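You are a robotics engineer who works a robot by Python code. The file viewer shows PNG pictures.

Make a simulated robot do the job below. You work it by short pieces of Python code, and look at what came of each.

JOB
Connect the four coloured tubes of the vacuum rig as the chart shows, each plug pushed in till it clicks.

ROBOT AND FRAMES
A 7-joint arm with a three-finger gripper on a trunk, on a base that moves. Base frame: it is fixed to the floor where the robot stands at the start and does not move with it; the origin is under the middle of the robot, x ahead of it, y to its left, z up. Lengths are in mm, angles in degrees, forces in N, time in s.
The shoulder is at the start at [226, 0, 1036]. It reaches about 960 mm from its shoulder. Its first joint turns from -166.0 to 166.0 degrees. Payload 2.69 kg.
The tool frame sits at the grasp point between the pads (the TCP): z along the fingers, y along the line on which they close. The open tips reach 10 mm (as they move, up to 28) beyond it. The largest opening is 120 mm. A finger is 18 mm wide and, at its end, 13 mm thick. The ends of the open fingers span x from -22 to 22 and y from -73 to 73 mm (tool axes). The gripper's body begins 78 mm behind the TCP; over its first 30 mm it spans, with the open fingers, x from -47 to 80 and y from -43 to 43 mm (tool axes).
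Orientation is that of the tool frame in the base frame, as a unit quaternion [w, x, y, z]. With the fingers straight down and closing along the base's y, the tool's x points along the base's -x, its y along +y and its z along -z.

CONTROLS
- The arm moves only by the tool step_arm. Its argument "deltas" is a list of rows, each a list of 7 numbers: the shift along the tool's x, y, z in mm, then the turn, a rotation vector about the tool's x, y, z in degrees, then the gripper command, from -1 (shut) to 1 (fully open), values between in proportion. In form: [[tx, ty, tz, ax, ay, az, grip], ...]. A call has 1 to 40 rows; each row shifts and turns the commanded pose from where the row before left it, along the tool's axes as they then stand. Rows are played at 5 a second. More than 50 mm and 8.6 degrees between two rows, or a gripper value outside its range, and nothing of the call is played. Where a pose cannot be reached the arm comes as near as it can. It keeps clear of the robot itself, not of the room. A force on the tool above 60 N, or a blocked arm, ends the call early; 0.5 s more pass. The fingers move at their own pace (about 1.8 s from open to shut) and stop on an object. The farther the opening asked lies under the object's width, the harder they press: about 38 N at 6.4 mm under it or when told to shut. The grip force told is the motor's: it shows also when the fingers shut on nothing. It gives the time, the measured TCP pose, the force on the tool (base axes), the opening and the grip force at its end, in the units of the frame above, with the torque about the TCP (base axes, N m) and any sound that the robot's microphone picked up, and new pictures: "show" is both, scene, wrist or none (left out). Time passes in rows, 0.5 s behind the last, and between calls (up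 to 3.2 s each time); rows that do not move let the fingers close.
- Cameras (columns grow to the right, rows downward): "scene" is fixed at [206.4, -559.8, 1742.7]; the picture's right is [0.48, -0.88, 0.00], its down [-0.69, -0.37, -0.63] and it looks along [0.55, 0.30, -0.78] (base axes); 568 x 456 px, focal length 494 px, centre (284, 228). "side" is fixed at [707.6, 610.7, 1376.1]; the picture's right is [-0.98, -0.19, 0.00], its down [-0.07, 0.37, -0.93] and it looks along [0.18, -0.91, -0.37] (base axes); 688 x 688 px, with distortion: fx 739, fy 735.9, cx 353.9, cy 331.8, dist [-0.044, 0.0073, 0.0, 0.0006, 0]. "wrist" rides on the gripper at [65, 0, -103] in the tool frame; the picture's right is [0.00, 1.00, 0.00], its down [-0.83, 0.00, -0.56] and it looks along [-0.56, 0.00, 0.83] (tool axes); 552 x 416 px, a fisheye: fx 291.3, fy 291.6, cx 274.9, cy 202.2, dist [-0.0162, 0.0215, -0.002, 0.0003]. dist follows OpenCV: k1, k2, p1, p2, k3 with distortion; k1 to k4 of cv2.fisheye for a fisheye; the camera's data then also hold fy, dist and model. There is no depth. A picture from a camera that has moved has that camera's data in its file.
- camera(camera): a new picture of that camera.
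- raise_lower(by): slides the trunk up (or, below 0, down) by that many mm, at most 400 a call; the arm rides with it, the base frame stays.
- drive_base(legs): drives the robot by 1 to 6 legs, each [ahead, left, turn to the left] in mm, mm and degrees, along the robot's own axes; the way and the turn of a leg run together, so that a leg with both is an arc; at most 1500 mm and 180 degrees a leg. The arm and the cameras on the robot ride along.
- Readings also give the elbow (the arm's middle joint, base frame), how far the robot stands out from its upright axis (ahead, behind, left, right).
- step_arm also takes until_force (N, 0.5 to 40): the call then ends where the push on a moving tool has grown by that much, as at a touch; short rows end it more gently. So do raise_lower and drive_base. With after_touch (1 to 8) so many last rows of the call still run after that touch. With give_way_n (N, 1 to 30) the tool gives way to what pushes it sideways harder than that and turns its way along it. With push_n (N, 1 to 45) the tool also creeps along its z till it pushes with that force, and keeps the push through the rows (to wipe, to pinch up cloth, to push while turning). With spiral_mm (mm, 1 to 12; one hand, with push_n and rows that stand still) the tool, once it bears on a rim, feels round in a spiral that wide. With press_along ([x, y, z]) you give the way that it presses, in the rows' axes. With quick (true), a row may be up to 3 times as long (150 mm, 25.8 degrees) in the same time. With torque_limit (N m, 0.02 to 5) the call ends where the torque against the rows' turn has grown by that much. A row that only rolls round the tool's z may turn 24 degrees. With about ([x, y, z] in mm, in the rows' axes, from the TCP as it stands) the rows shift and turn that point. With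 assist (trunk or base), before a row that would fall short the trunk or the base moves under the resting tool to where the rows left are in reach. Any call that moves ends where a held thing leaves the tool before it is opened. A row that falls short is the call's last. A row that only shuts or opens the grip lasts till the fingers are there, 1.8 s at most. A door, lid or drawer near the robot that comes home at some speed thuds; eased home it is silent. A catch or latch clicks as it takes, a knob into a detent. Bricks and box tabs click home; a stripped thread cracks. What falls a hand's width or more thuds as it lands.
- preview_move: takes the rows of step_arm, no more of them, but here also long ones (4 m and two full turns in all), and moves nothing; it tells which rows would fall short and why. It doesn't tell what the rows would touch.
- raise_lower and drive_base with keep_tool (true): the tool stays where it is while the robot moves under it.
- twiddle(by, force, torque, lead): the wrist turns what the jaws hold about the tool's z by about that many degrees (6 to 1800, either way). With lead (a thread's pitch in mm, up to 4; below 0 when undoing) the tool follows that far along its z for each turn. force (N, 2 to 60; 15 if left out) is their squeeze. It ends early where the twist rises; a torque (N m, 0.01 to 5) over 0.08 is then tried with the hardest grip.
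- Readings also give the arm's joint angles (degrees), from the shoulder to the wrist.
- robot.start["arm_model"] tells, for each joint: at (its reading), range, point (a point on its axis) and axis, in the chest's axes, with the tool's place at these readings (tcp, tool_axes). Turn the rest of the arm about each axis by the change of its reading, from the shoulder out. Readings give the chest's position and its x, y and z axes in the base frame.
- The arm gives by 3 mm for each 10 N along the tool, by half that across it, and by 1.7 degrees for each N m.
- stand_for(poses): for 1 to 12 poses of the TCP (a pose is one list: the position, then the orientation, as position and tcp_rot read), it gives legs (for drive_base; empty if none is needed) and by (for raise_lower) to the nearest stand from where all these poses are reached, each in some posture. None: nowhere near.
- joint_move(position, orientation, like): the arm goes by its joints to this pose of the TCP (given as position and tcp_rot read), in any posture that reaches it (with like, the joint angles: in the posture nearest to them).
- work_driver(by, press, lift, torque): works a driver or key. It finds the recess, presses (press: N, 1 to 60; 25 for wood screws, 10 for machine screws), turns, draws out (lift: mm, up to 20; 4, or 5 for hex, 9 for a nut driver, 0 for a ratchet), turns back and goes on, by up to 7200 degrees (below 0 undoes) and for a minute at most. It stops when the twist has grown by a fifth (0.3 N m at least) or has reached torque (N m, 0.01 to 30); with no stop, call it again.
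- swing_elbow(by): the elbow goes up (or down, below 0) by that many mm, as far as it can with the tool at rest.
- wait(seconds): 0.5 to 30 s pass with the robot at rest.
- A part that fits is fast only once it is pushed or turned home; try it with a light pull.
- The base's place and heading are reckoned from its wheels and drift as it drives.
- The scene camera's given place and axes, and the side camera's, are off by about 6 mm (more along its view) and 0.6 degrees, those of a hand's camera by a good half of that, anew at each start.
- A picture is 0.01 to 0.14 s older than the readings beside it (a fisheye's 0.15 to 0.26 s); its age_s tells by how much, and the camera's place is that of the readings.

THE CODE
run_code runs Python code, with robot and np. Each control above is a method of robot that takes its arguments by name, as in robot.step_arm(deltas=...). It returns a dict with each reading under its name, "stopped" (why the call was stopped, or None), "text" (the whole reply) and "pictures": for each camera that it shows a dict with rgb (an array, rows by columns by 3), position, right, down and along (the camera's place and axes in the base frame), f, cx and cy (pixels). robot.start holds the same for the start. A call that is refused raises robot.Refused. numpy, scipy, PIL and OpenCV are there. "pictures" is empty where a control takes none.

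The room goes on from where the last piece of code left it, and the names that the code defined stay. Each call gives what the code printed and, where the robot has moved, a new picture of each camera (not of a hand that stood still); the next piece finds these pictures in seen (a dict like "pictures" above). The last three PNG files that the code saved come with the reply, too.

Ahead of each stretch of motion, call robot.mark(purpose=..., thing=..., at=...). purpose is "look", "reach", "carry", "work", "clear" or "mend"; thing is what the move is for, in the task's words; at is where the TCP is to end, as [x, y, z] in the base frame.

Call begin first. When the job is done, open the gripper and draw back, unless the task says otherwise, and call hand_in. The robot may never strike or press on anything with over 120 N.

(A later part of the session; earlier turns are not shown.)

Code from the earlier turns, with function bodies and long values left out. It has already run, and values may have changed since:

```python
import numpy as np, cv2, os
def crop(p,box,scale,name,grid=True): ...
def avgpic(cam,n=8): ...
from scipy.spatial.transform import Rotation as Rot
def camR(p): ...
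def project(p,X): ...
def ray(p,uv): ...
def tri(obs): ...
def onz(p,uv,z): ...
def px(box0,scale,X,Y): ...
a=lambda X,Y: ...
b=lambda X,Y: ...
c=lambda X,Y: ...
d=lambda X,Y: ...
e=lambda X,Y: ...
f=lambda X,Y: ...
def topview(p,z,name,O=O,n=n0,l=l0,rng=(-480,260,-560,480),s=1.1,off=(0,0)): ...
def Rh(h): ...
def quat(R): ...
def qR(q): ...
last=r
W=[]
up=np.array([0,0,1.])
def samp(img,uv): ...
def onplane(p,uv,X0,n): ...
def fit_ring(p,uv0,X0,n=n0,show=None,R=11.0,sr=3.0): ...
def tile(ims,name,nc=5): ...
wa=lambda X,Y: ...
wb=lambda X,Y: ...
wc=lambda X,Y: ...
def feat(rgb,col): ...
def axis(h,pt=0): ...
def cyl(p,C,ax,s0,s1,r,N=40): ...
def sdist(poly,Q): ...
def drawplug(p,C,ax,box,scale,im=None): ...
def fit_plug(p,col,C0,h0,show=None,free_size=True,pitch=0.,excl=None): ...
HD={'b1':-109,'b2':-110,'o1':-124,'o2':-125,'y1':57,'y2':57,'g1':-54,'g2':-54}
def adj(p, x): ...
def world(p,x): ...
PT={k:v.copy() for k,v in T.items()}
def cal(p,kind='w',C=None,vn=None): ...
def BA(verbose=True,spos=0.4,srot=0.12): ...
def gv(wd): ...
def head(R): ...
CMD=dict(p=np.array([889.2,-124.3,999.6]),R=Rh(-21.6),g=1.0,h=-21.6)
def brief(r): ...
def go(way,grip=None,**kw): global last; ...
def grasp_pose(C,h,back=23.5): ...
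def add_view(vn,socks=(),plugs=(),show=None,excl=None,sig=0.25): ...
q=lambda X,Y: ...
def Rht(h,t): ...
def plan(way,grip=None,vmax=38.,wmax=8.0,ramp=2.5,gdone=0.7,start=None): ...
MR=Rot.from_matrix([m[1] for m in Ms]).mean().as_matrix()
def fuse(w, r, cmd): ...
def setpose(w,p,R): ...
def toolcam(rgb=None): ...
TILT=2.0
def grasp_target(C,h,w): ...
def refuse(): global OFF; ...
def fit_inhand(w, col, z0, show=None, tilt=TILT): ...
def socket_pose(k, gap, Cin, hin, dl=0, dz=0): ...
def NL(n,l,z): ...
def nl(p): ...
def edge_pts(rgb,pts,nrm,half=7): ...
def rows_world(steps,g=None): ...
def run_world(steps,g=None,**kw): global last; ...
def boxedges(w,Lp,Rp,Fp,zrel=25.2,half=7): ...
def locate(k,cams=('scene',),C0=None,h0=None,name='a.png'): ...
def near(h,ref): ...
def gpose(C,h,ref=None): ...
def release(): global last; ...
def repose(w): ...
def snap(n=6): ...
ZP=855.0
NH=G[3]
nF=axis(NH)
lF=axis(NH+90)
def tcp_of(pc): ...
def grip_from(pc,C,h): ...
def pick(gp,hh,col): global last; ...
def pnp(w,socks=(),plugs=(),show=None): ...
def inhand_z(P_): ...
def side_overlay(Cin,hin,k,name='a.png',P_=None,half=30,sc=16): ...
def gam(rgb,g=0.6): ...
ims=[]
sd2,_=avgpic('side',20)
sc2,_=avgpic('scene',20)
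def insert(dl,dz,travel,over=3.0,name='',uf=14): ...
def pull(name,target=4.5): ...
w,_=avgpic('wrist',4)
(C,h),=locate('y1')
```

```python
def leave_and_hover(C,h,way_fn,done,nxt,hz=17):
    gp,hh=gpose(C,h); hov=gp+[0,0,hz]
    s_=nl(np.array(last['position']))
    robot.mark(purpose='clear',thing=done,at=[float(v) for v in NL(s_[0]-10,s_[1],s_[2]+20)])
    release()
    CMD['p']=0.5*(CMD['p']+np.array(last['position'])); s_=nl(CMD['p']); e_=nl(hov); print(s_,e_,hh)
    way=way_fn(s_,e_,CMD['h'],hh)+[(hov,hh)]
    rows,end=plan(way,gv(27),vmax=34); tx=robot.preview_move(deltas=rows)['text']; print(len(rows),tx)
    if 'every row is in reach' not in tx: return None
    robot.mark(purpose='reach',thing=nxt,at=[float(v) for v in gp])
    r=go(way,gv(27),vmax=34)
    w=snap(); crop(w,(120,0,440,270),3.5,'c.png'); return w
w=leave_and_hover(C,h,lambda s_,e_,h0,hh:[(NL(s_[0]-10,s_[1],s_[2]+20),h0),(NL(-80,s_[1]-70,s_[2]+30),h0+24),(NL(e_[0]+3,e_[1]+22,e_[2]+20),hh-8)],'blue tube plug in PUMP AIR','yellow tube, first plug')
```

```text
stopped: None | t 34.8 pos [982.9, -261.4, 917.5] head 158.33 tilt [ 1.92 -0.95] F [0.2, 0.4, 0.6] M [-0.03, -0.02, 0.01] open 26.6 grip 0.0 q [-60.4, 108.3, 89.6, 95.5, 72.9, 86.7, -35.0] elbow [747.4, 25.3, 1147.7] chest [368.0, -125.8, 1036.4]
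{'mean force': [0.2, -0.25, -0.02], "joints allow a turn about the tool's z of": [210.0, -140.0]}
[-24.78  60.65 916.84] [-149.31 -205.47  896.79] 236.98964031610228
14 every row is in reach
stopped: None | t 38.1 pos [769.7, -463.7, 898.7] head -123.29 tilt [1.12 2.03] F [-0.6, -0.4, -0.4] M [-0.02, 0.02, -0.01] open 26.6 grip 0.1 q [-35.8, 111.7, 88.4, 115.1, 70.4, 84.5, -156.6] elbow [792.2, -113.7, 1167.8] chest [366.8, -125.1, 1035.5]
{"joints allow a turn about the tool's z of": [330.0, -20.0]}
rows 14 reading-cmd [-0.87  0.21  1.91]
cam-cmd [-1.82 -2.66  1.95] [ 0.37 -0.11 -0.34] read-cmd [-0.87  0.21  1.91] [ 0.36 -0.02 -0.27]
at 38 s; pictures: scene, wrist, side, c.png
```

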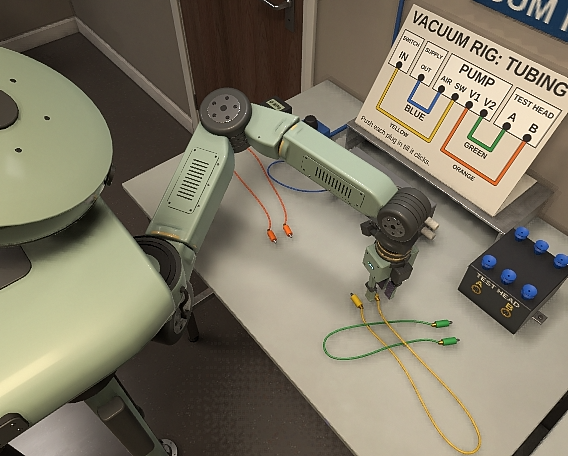

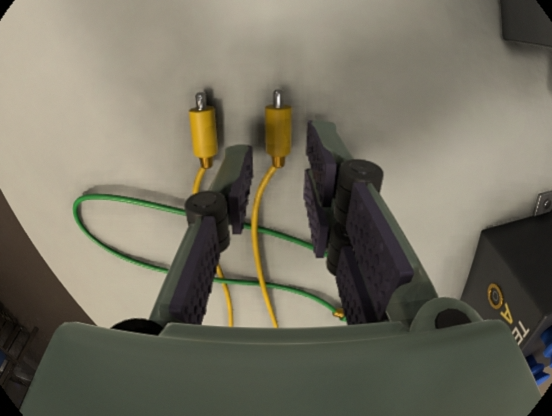

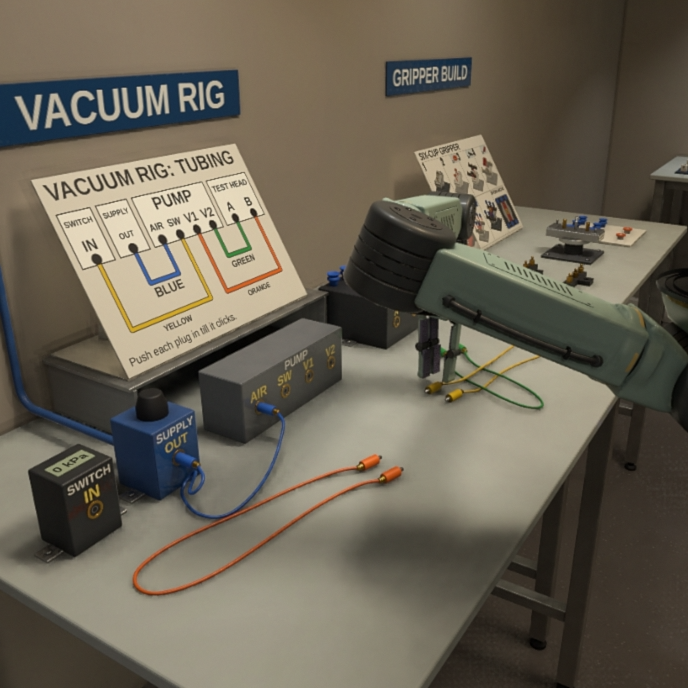

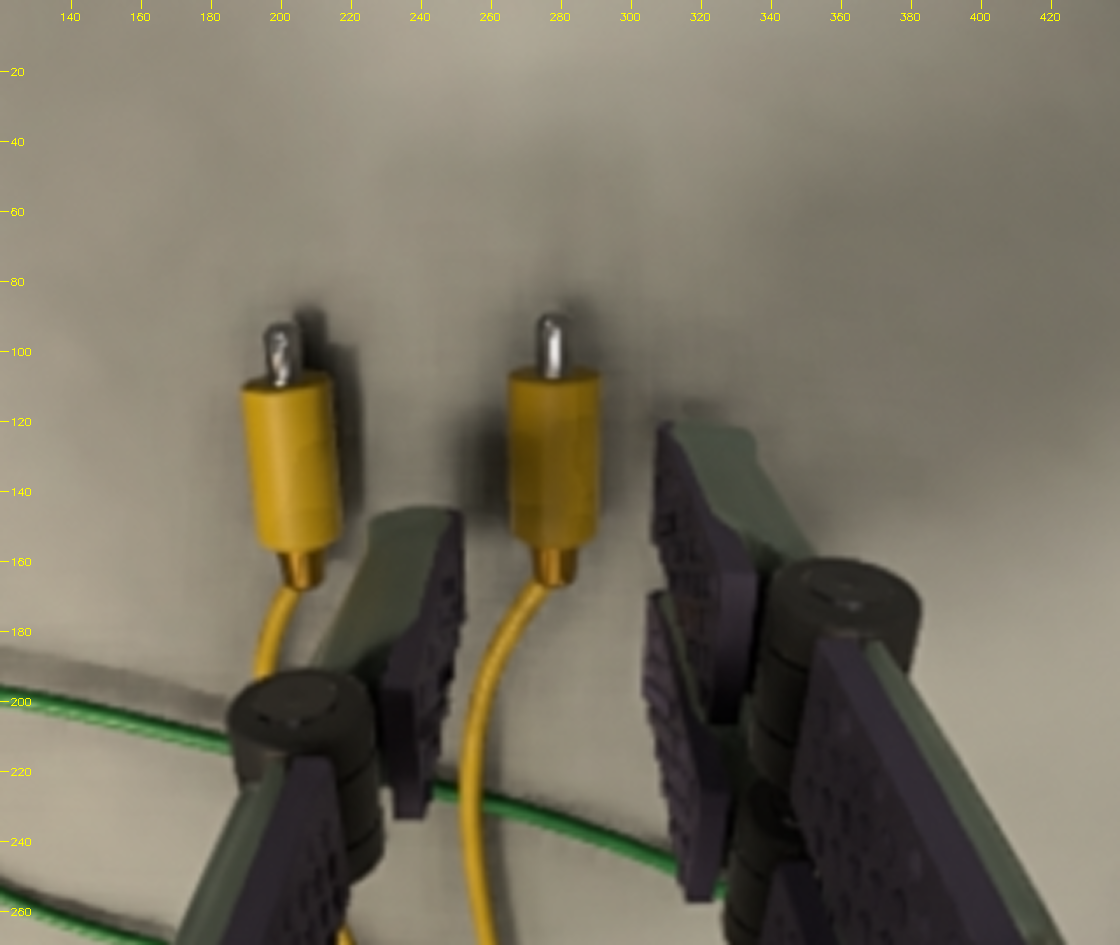

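```python
def sync(w):
    raw=dict(w); raw.update(w['raw'])
    R=Rot.from_matrix([w['R'],camR(raw)@MR.T,CMD['R']]).mean([0.5,0.35,0.15]).as_matrix()
    CMD['R']=R; CMD['h']=near(head(R),CMD['h']); w['cmd']['R']=R; repose(w)
sync(w); sh=[]
pc=pnp(w,['A'],['y1','y2'],sh); tile(sh,'d.png',3)
C,h,r_,L_=fit_plug(pc,'y',PT['y1'],HD['y1']); print(nl(C),h,r_,L_)
GIN=np.array([11.5,-0.45,24.6])
gp,hh=grip_from(pc,C,h)
```

```text
pnp tcp [ 770.34 -465.21  897.65] minus reading [ 1.14 -1.17 -1.05] res [ 0.35 -0.98  0.05  0.78 -0.16  0.23]
[-147.29 -193.26  854.94] 57.46728580757881 6.593355714350105 23.345115063427276
plug in tool [11.83 -0.85 43.23] move [ 0.45 -0.34 18.58] turn 0.5142925242329284
at 38 s; pictures: d.png
```

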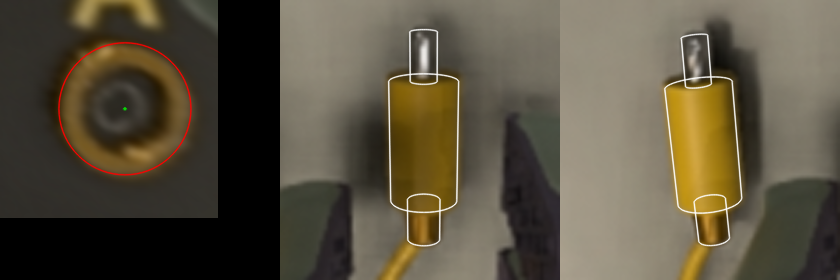

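```python
w,o=pick(gp,hh,'y')
sh=[]; pc=pnp(w,['A'],['y2'],sh); P_,R_=tcp_of(pc); print('z in tool',inhand_z(P_)); print(fit_inhand(w,'y',inhand_z(P_))[:4])
```

```text
stopped: None | t 40.2 pos [769.2, -462.6, 879.9] head -122.26 tilt [0.87 1.27] F [-0.4, -0.3, 0.8] M [0.02, 0.0, 0.03] open 13.7 grip 37.7 q [-36.2, 110.4, 90.4, 116.3, 72.4, 82.3, -157.9] elbow [796.0, -109.5, 1160.6] chest [366.7, -125.1, 1035.5]
{"joints allow a turn about the tool's z of": [330.0, -20.0]}
cam-cmd [-2.52  0.08  0.19] [-0.39  0.04  0.52] read-cmd [-1.7   0.1   1.66] [-0.42  0.2   0.49]
in hand (array([ 11.45,   0.52, -24.77]), np.float64(1.584525283787241), np.float64(6.749323902529038), np.float64(23.903872417440645))
pnp tcp [ 770.98 -463.5   878.25] minus reading [ 1.99 -0.19 -1.65] res [ 0.08 -0.45  0.28  0.23]
z in tool 23.66492907742658
(array([ 12.04,   0.55, -23.24]), np.float64(1.5811085076720715), np.float64(6.676996892003223), np.float64(23.646928784389456))
at 40 s; pictures: scene, wrist, side, a.png, b.png
```

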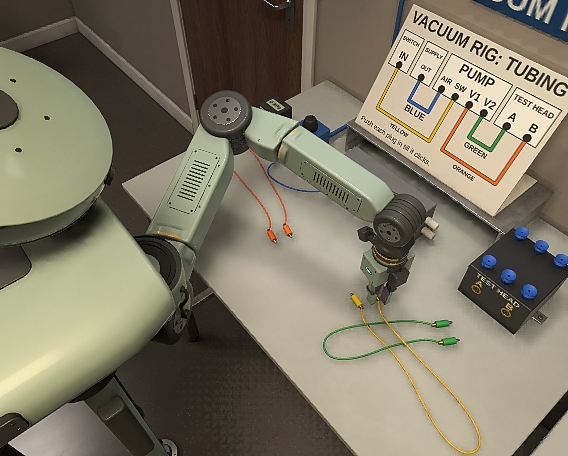

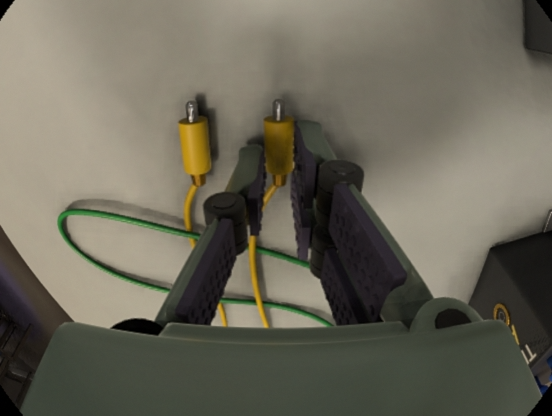

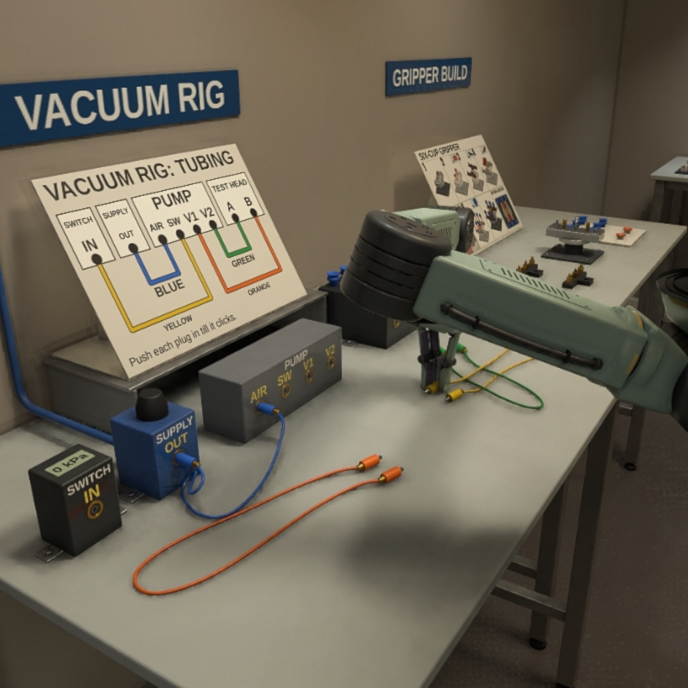

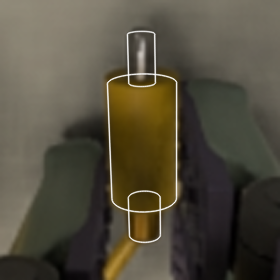

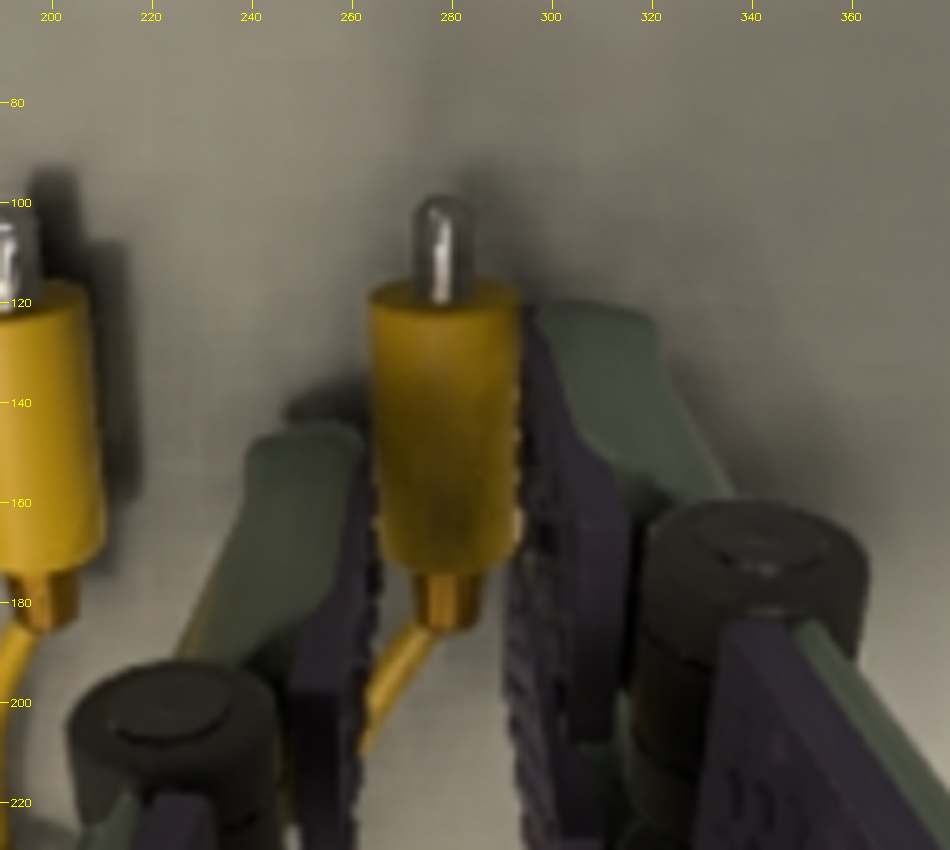

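```python
Rt=Rot.from_rotvec(np.radians([-0.33,0.08,0.33])).as_matrix()@CMD['R']; CMD['R']=Rt; CMD['h']=near(head(Rt),CMD['h'])
RISE=37.7
def carry(k,Cin,hin,P_,way_fn,name,gap=6,vmax=28):
    pre,hh=socket_pose(k,gap,Cin,hin); pre_cmd=pre+(CMD['p']-P_); pre_cmd[2]=CMD['p'][2]+RISE
    s_=nl(CMD['p']); e_=nl(pre_cmd); print(s_,e_,'map',nl(pre))
    way=way_fn(s_,e_,CMD['h'],hh)+[(NL(e_[0]-16,e_[1],e_[2]+1),hh),(pre_cmd,hh)]
    rows,end=plan(way,vmax=vmax); tx=robot.preview_move(deltas=rows)['text']; print(len(rows),tx)
    if 'every row is in reach' not in tx: return None
    robot.mark(purpose='carry',thing=name,at=[float(v) for v in pre])
    r=go(way,vmax=vmax)
    w=snap(); print('reading - map',nl(w['tcp'])-nl(pre)); crop(w,(0,0,552,300),2.2,'c.png'); return w
Cin=np.array([11.8,0.55,-23.9]); hin=1.3
Pm=0.6*P_+0.4*w['P']
w=carry('SW',Cin,hin,Pm,lambda s_,e_,h0,hh:[(NL(s_[0]+2,s_[1]+6,s_[2]+26),h0-2),(NL(-112,-80,e_[2]+10),hh+35)],'yellow tube plug to PUMP SW')
sh=[]; print(fit_inhand(w,'y',24.3,sh)[:4]); side_overlay(Cin,hin,'SW')
```

```text
[-149.44 -204.23  878.24] [-38.85   0.43 915.94] map [-39.31  -0.28 915.52]
15 every row is in reach
stopped: None | t 43.7 pos [946.6, -312.5, 915.7] head 157.51 tilt [ 1.73 -0.69] F [-0.5, -0.2, -1.2] M [-0.05, -0.02, -0.04] open 13.7 grip 37.8 q [-55.6, 99.5, 81.0, 100.4, 80.4, 95.7, -45.2] elbow [770.9, 7.7, 1102.1] chest [366.8, -124.5, 1036.0]
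{"joints allow a turn about the tool's z of": [210.0, -130.0]}
rows 15 reading-cmd [-1.58 -0.42 -0.24]
cam-cmd [-2.12 -0.57 -0.11] [-0.03  0.   -0.  ] read-cmd [-1.58 -0.42 -0.24] [0.07 0.12 0.08]
reading - map [-0.86 -0.25  0.18]
(array([ 11.58,   0.82, -23.87]), np.float64(0.8339099418549067), np.float64(6.477007366127435), np.float64(22.75130929302009))
at 44 s; pictures: scene, wrist, side, c.png, a.png
```

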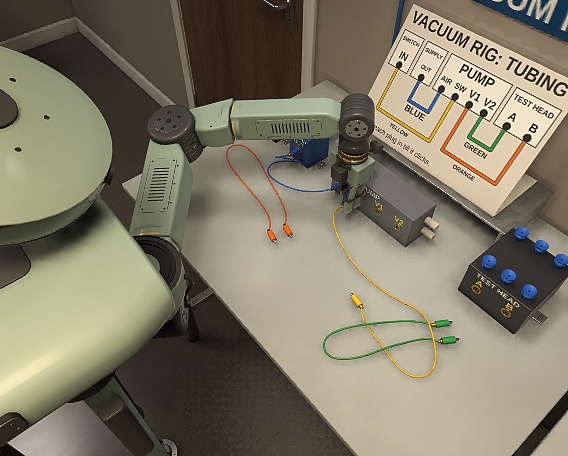

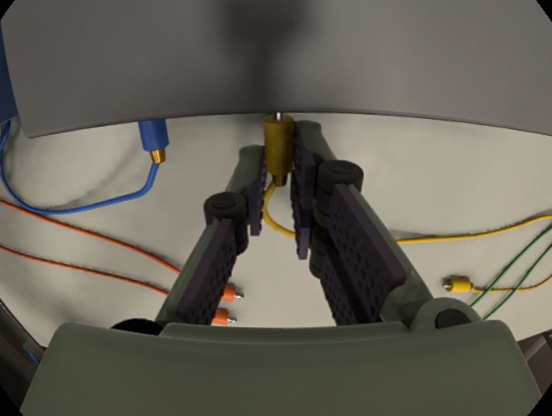

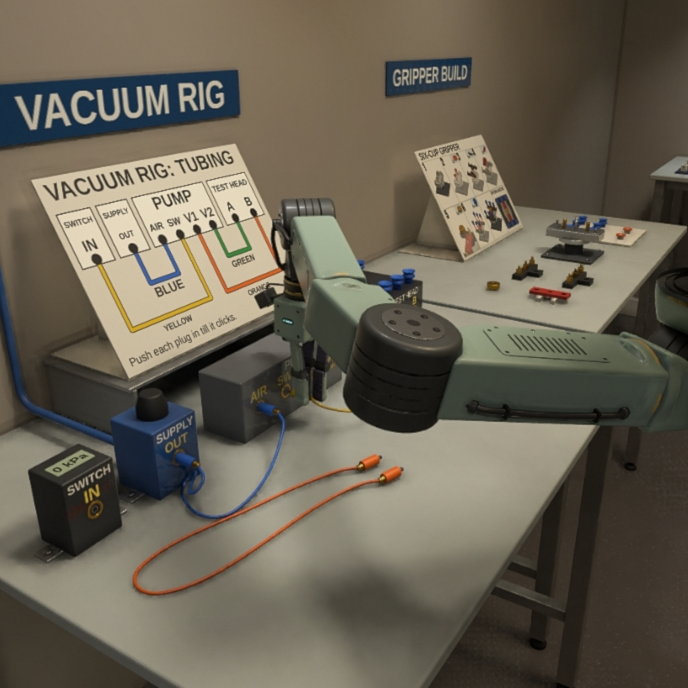

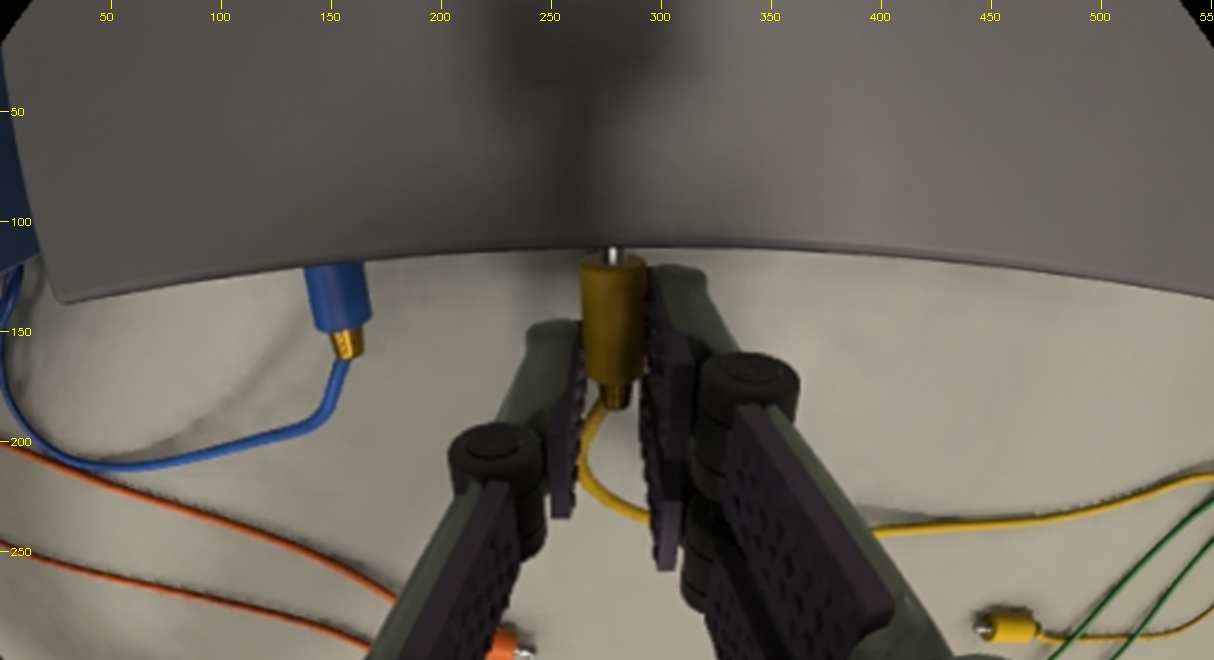

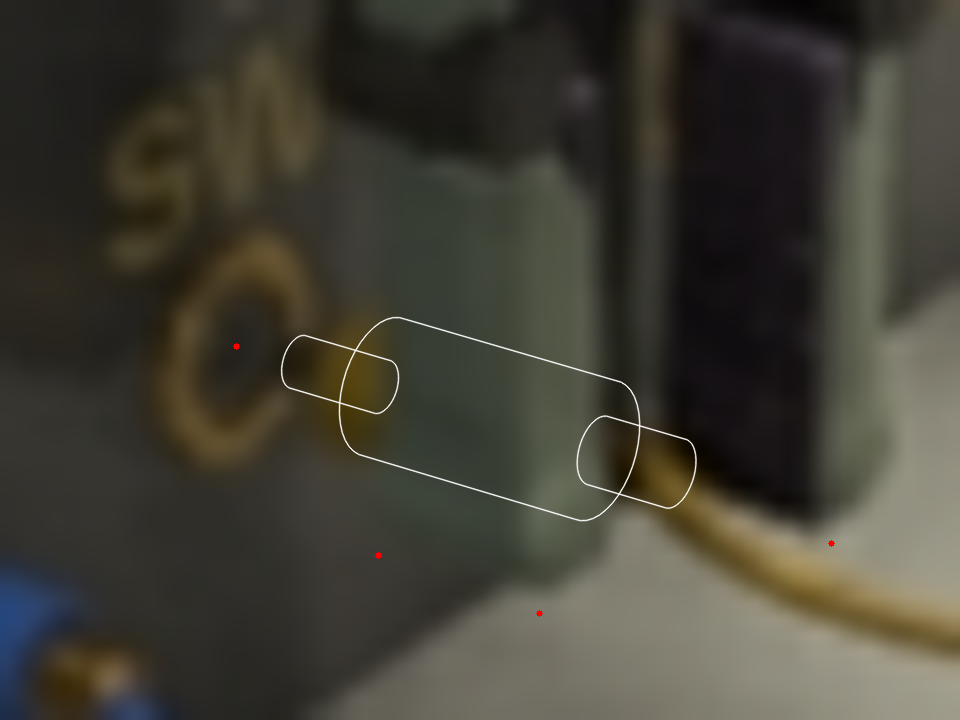

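```python
def localcam(w):
    R=Rht(180,TILT); p=toolcam(w['rgb']); qc=dict(p); qc['position']=R@p['position']
    for k in('right','down','along'): qc[k]=R@p[k]
    return qc
def line_check(w,zp,edges,Fp,plugs=(),half=5):
    # edges: list of (l offset from the target socket, pixels); plugs: (l offset, pixel of a seated plug's axis)
    qc=localcam(w); Fe=edge_pts(w['rgb'],Fp,(0,1),half); E=[(dl,edge_pts(w['rgb'],pts,(1,0),half)) for dl,pts in edges]
    for dz in (-1,0,1):
        zs=zp+dz
        F3=np.array([onz(qc,u,zs+47.7) for u in Fe]); k=np.polyfit(F3[:,1],F3[:,0],1); a=-np.arctan(k[0]); nn=np.array([np.cos(a),np.sin(a),0]); ll=np.array([-nn[1],nn[0],0]); O_=np.array([k[1],0,0])
        ys=[np.mean([(onz(qc,u,zs+47.7)-O_)@ll for u in pts])-dl for dl,pts in E]
        yp=[(onz(qc,u,zs)-O_)@ll-dl for dl,u in plugs]
        print('socket %+d mm over plug: face x %.2f yaw %.2f'%(dz,k[1],np.degrees(a)),'socket y by edges',np.array(ys),'by plugs',np.array(yp))
def mid_edges(w,pairs,half=4):
    return [ (edge_pts(w['rgb'],[a_],(1,0),half)[0]+edge_pts(w['rgb'],[b_],(1,0),half)[0])/2 for a_,b_ in pairs]
mp=mid_edges(w,[((139,126),(165,123)),((142,140),(167,137))]); print(mp)
line_check(w,-23.9,[(95,[(21,118),(24,127)])],[(60,131),(110,124),(190,116),(240,113),(330,112),(400,115),(470,122),(530,131)],[(60,u) for u in mp])
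sc2,_=avgpic('scene',10); crop(sc2,(310,270,470,390),7,'b.png')
crop(gam(w['rgb']),(0,60,200,200),5,'a.png')
```

```text
[array([151.75, 124.5 ]), array([154.34, 138.5 ])]
socket -1 mm over plug: face x 39.74 yaw 1.20 socket y by edges [5.59] by plugs [3.15 3.06]
socket +0 mm over plug: face x 39.99 yaw 1.20 socket y by edges [4.41] by plugs [2.68 2.6 ]
socket +1 mm over plug: face x 40.25 yaw 1.20 socket y by edges [3.23] by plugs [2.22 2.14]
at 44 s; pictures: b.png, a.png
```

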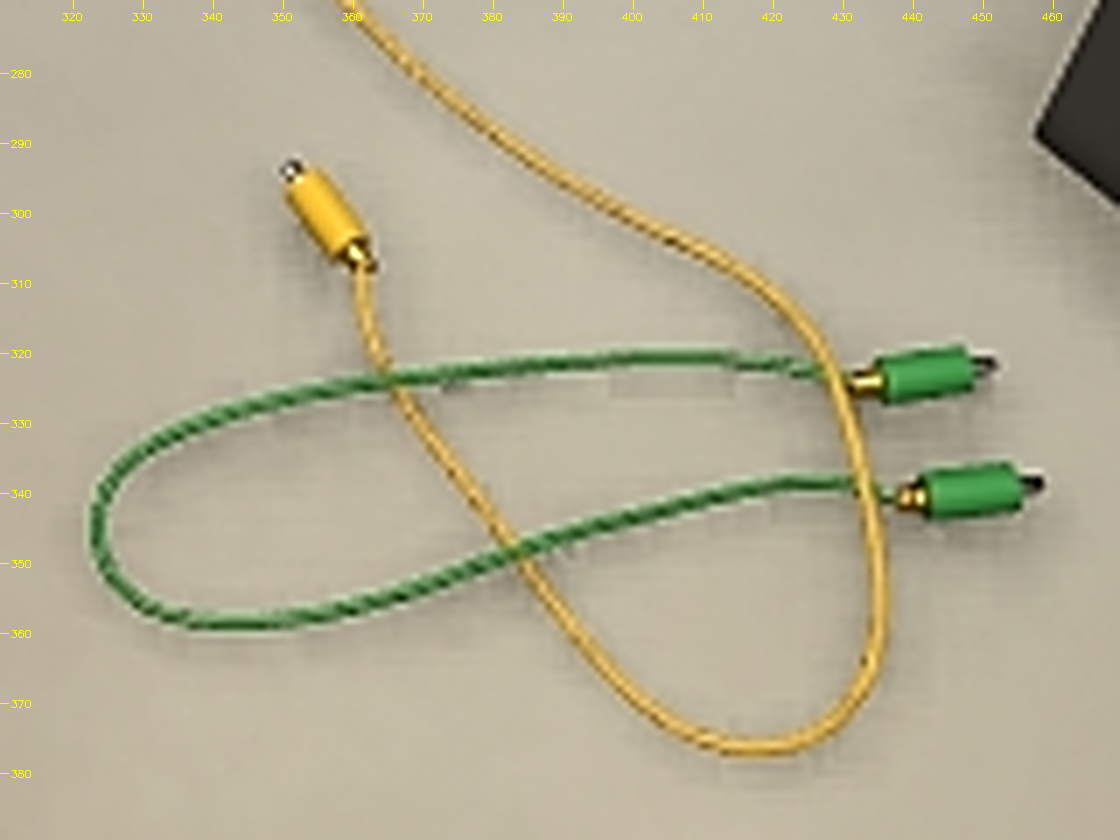

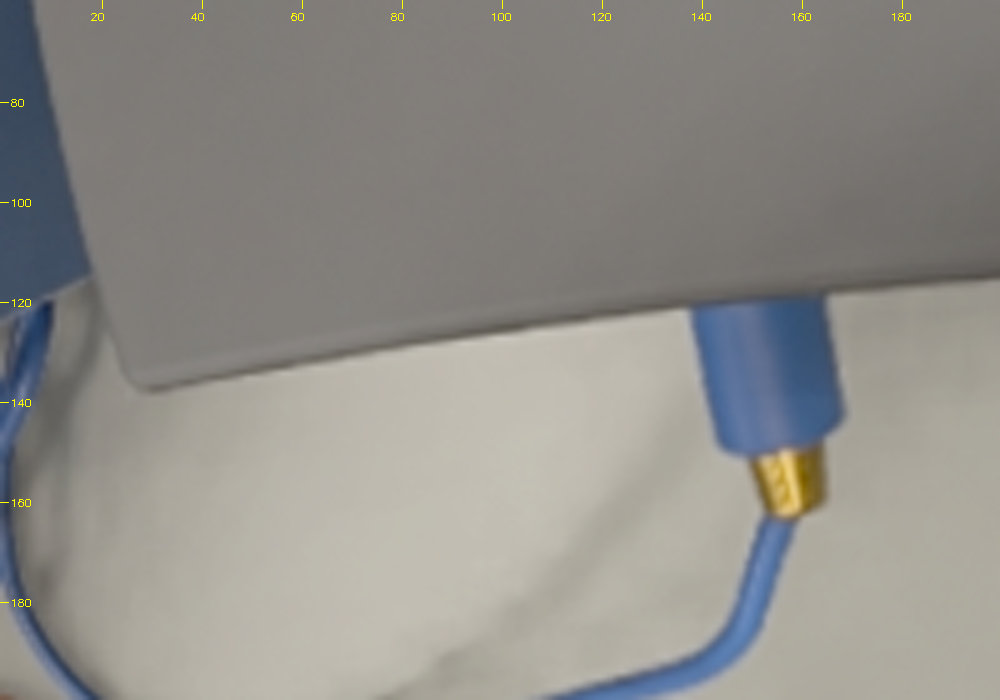

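```python
line_check(w,-23.9,[(95,[(8,66),(11,82),(15,101),(17,109)])],[(60,131),(110,124),(190,116),(240,113),(330,112),(400,115),(470,122),(530,131)],[(60,u) for u in mp],half=3)
```

```text
socket -1 mm over plug: face x 39.74 yaw 1.20 socket y by edges [5.23] by plugs [3.14 3.06]
socket +0 mm over plug: face x 40.00 yaw 1.20 socket y by edges [4.05] by plugs [2.68 2.6 ]
socket +1 mm over plug: face x 40.25 yaw 1.20 socket y by edges [2.88] by plugs [2.22 2.14]
at 44 s; pictures: none, as the robot has not moved
```

```python
r=insert(1.0,0.3,14.8,3.8,'yellow tube plug into PUMP SW')
w,_=avgpic('wrist',4)
o=boxedges(w,[],[],[(190,162),(220,161),(380,163),(440,166),(500,171)],23.8,6)
if 'snap' in str(r.get('heard')):
    r=pull('yellow tube plug in PUMP SW',4.0)
    w,_=avgpic('wrist',4); o=boxedges(w,[],[],[(190,162),(220,161),(380,163),(440,166),(500,171)],23.8,6)
sc2,_=avgpic('scene',10); crop(sc2,(400,295,470,365),14,'b.png')
sd2,_=avgpic('side',10); crop(sd2,(400,320,560,420),7,'a.png')
```

```text
stopped: stopped in row 16: the force on the tool changed by as much as was asked; the commanded pose now lies on the row's line, as far along as the tool got | t 47.7 pos [962.2, -318.5, 917.4] head 157.16 tilt [ 1.39 -0.63] F [-3.8, 0.7, -0.8] M [0.01, 0.06, -0.03] open 13.7 grip 37.3 q [-53.6, 99.5, 81.6, 96.7, 80.6, 96.0, -43.0] elbow [778.3, -8.2, 1102.6] chest [366.8, -124.6, 1036.1]
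{"joints allow a turn about the tool's z of": [210.0, -130.0], 'heard': 'snap', 'stopped in row 16': "the force on the tool changed by as much as was asked; the commanded pose now lies on the row's line, as far along as the tool got"}
nl [-23.46  -0.46 917.4 ] F(n,l,z) [-3.8  -0.73 -0.8 ]
['heard: snap', "stopped in row 16: the force on the tool changed by as much as was asked; the commanded pose now lies on the row's line, as far along as the tool got"]
moved [16.71  0.07  1.7 ]
F [23.93 24.28 25.47 26.01 26.69]
stopped: None | t 48.7 pos [962.0, -318.4, 917.3] head 157.15 tilt [ 1.73 -0.7 ] F [4.3, -3.9, -2.4] M [-0.04, -0.02, -0.04] open 13.7 grip 38.2 q [-53.9, 99.6, 81.5, 97.2, 80.7, 95.7, -43.3] elbow [779.3, -3.3, 1102.4] chest [367.3, -124.8, 1035.9]
{'mean force': [4.51, -3.79, -2.98], "joints allow a turn about the tool's z of": [210.0, -130.0]}
nl [-23.68  -0.44 917.3 ] F(n,l,z) [ 5.42 -2.08 -2.4 ]
dist 3.0401137199532364 mean pull 5.577448516613481
F [24.33 24.54 25.88 26.4  26.7 ]
at 49 s; pictures: scene, wrist, side, b.png, a.png
```

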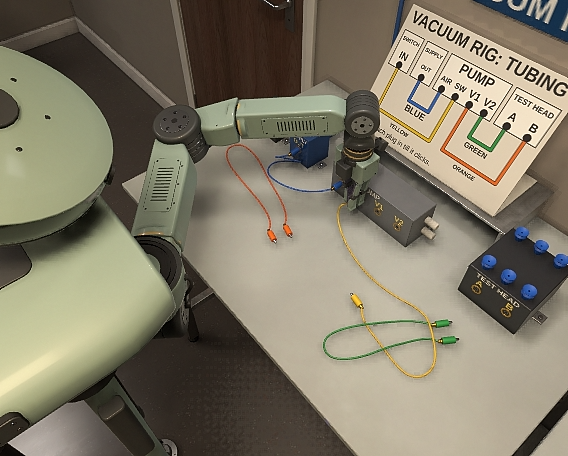

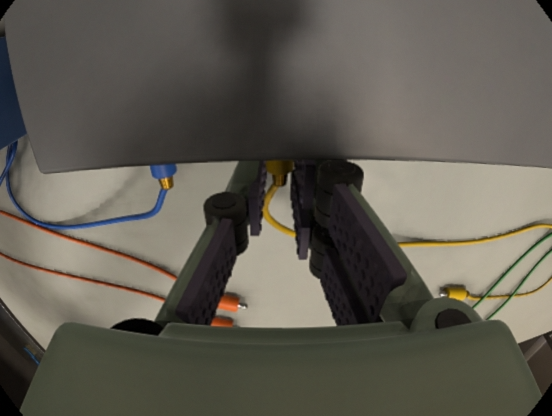

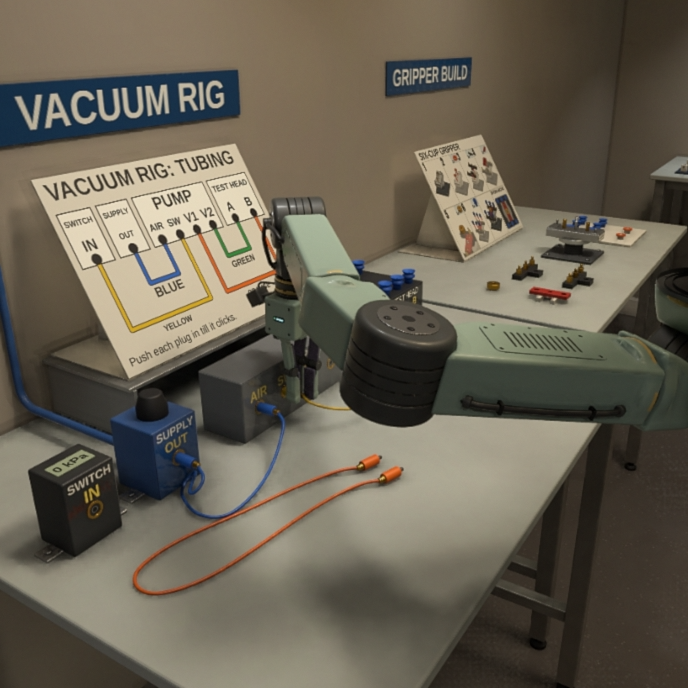

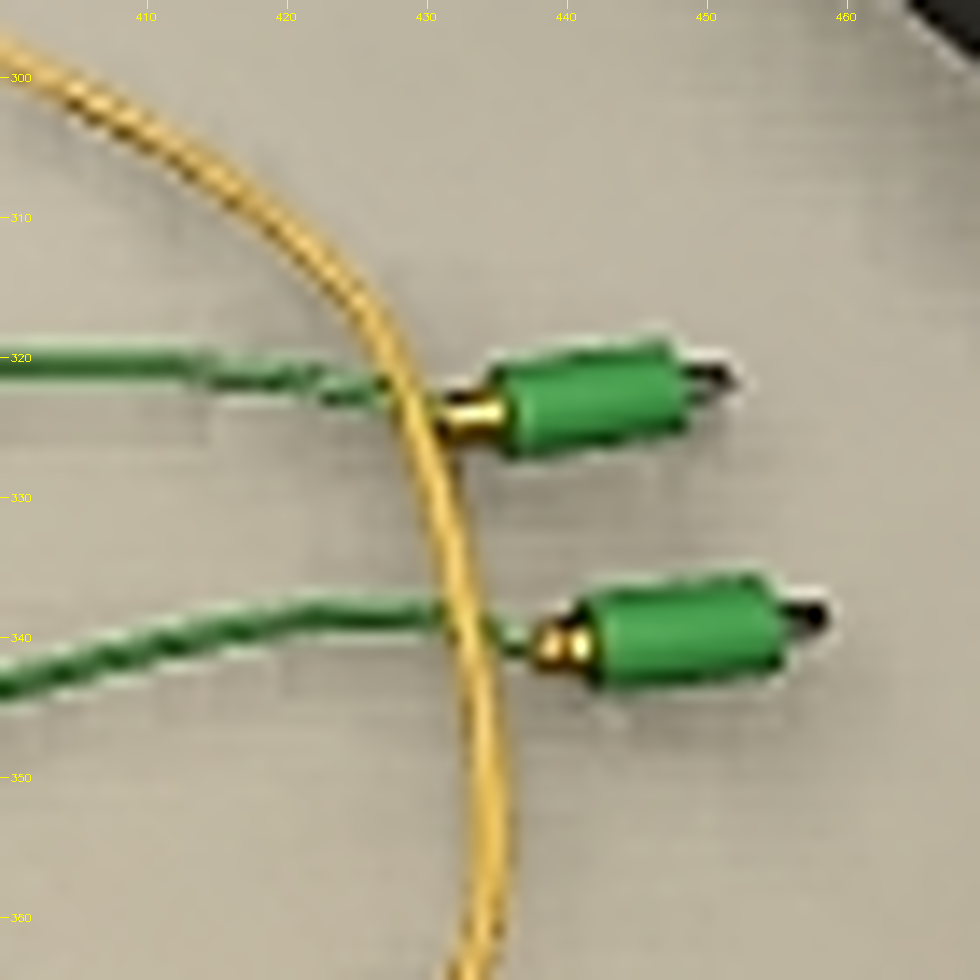

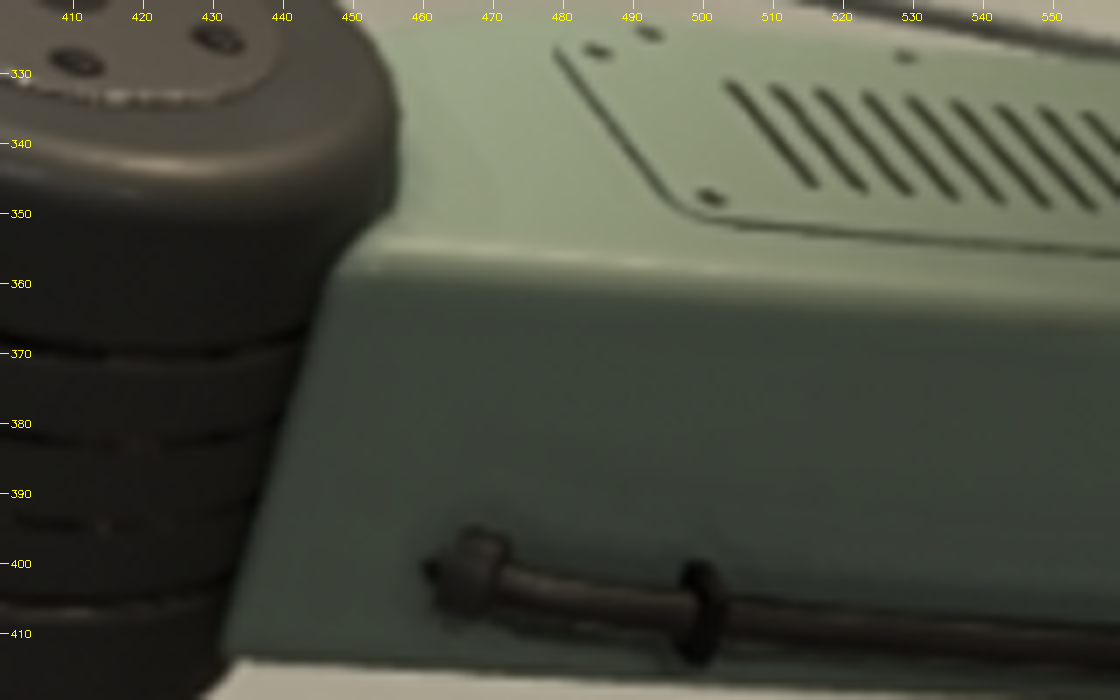

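```python
(Cg,hg),=locate('g1')
w=leave_and_hover(Cg+axis(hg)*15,hg,lambda s_,e_,h0,hh:[(NL(s_[0]-10,s_[1],s_[2]+20),h0),(NL(-72,s_[1]-90,s_[2]+30),h0-9),(NL(e_[0]+2,e_[1]+35,e_[2]+26),hh+3)],'yellow tube plug in PUMP SW','green tube, first plug',hz=20)
```

```text
g1 scene [ -91.95 -332.27  855.  ] h -31.1 r 6.4 L 23.0
stopped: None | t 49.9 pos [961.5, -318.0, 916.2] head 157.16 tilt [ 1.62 -0.68] F [-0.5, 0.9, 0.5] M [-0.03, -0.01, 0.02] open 27.3 grip 0.1 q [-53.9, 99.5, 81.5, 97.1, 80.7, 95.7, -43.2] elbow [779.3, -3.3, 1102.4] chest [366.8, -124.5, 1036.0]
{'mean force': [0.29, -0.18, -1.06], "joints allow a turn about the tool's z of": [210.0, -130.0]}
[-23.79   0.59 916.22] [ -89.91 -334.02  899.18] 127.67917739188573
14 every row is in reach
stopped: None | t 53.2 pos [774.4, -604.0, 900.3] head 127.53 tilt [ 1.49 -1.37] F [0.2, 0.3, 0.8] M [0.0, 0.0, 0.01] open 27.3 grip 0.0 q [-14.9, 101.3, 86.2, 94.1, 80.2, 91.8, -48.9] elbow [805.6, -238.5, 1110.6] chest [367.4, -125.8, 1038.3]
{"joints allow a turn about the tool's z of": [220.0, -130.0]}
rows 14 reading-cmd [-4.9   1.25  1.12]
cam-cmd [-6.75  2.38  1.35] [ 0.05 -0.31 -0.19] read-cmd [-4.9   1.25  1.12] [ 0.21 -0.28 -0.14]
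at 53 s; pictures: scene, wrist, side, a.png, c.png
```

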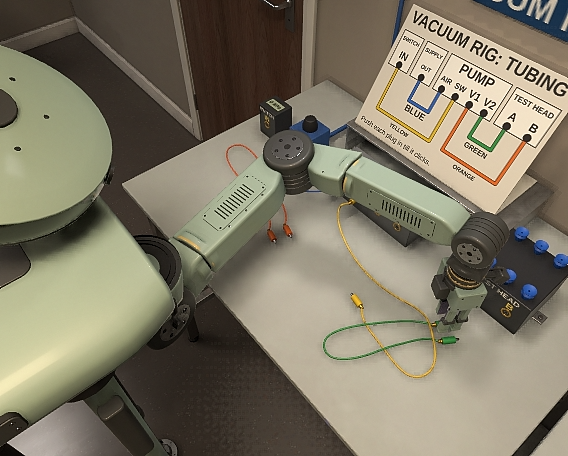

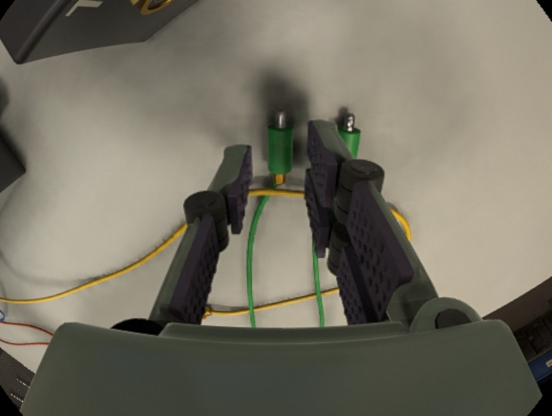

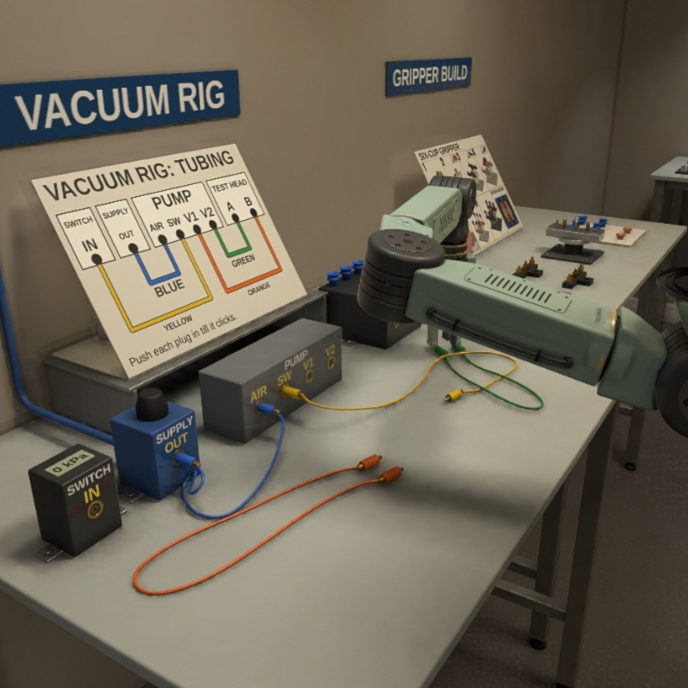

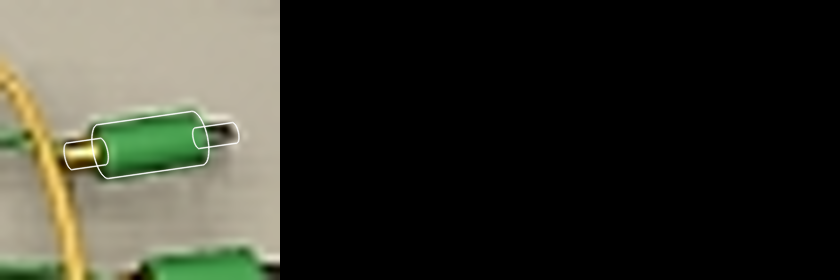

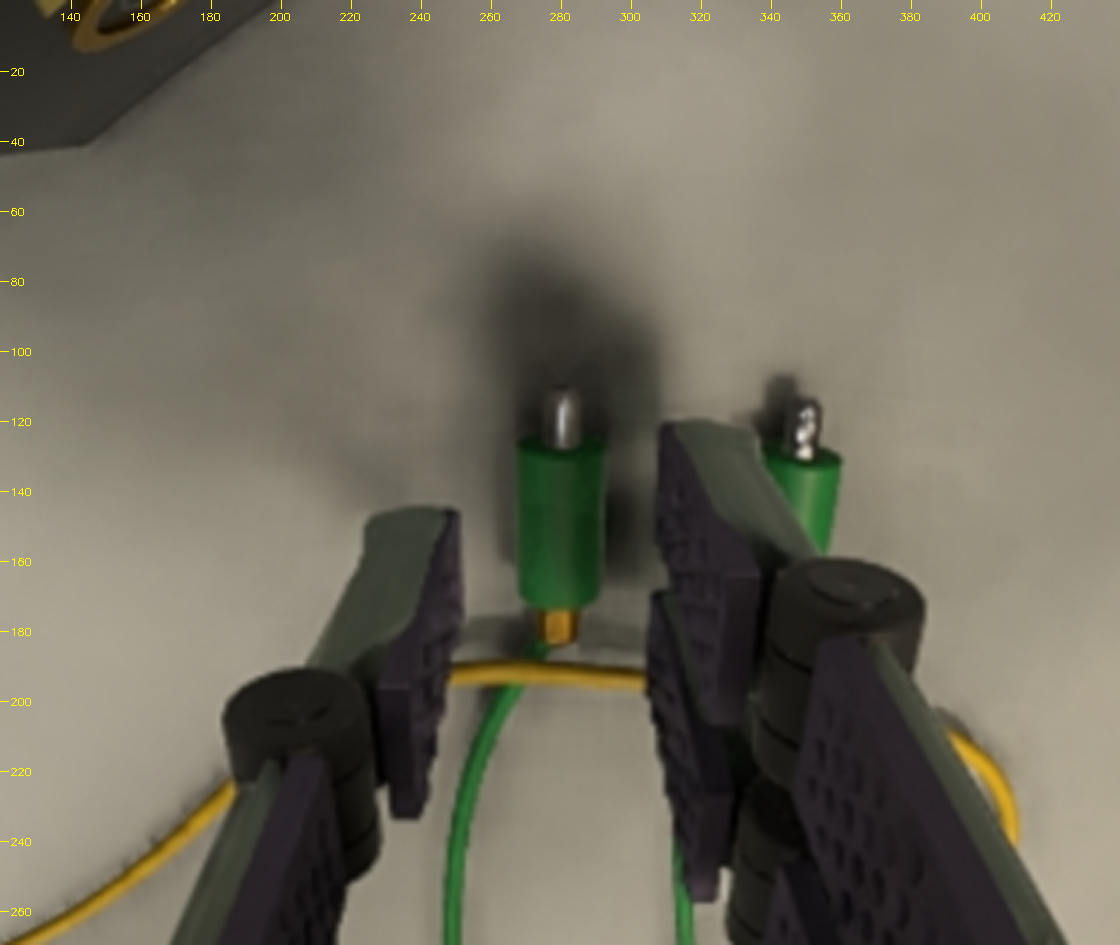

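```python
def hovercam(w,zbias=-1.0):
    pc=cal(w); pc=dict(pc); pc['position']=pc['position']+up*zbias; return pc
pc=hovercam(w); sh=[]
C,h,r_,L_=fit_plug(pc,'g',Cg,hg,sh); print(nl(C),h-NH,r_,L_); tile(sh,'a.png',1)
P_,R_=tcp_of(pc); ax=axis(h); lat=axis(h+90)
for u in [(250,193),(265,192),(285,193),(303,194),(186,224),(393,210)]:
    X=onz(pc,u,ZP+5); print(u,'behind front %.1f left %.1f'%(12-(X-C)@ax,(X-C)@lat))
print('tcp behind front',12-(P_-C)@ax,'left',(P_-C)@lat,'z',P_[2])
# length check: nose tip to barb end, in px, against earlier hovers
for w_,tip,end in ((W[5],(276,91.3),(275.5,169.4)),(W[8],(277.5,88.6),(278,166.8)),(w,(280.5,109.5),(279,183.3))):
    p_=hovercam(w_); print(w_['tcp'][2],np.linalg.norm(onz(p_,tip,ZP)-onz(p_,end,ZP)))
```

```text
[ -93.68 -335.46  855.  ] -31.202262712347384 6.432413108274773 23.617347327686137
(250, 193) behind front 37.2 left 16.8
(265, 192) behind front 36.5 left 8.1
(285, 193) behind front 37.1 left -3.4
(303, 194) behind front 37.6 left -13.9
(186, 224) behind front 60.2 left 59.1
(393, 210) behind front 48.6 left -72.4
tcp behind front 13.89126823528474 left 0.008788308919094013 z 899.3387706070957
896.7 43.7001334507155
898.7 44.049702398404705
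900.3 43.95651901440999
at 53 s; pictures: a.png
```

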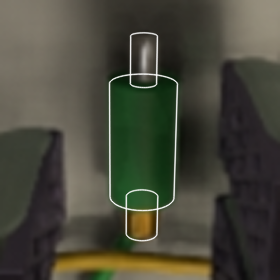

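```python
pc=hovercam(w,-0.6); C,h,r_,L_=fit_plug(pc,'g',Cg,hg)
gp,hh=grip_from(pc,C,h); axc=axis(hh+180)
r=go([(gp+axc*14.5+up*10,hh),(gp+axc*13+up*2.0,hh),(gp+axc*5+up*0.5,hh),(gp,hh)],vmax=7,ramp=1.5)
w=snap(); sh=[]; print(fit_inhand(w,'g',24.4,sh)[:4]); tile(sh,'a.png',1); crop(w,(170,60,420,260),4.5,'b.png')
```

```text
plug in tool [ 0.14  0.19 44.77] move [-11.36   0.63  20.17] turn -0.03665910313490883
stopped: None | t 54.8 pos [770.2, -594.6, 878.4] head 127.53 tilt [ 1.44 -1.48] F [-0.5, -0.9, -0.4] M [-0.01, -0.02, -0.02] open 27.3 grip 0.1 q [-16.3, 100.0, 87.5, 97.4, 81.6, 90.0, -50.5] elbow [811.8, -229.4, 1102.7] chest [367.4, -125.7, 1038.2]
{"joints allow a turn about the tool's z of": [220.0, -130.0]}
rows 7 reading-cmd [-2.09  2.61 -0.23]
cam-cmd [-4.8   2.27  0.51] [-0.04 -0.35 -0.18] read-cmd [-2.09  2.61 -0.23] [ 0.11 -0.22 -0.1 ]
(array([  8.01,   1.82, -23.97]), np.float64(0.385864117775382), np.float64(6.511286457078883), np.float64(23.851143102493815))
at 55 s; pictures: scene, wrist, side, a.png, b.png
```

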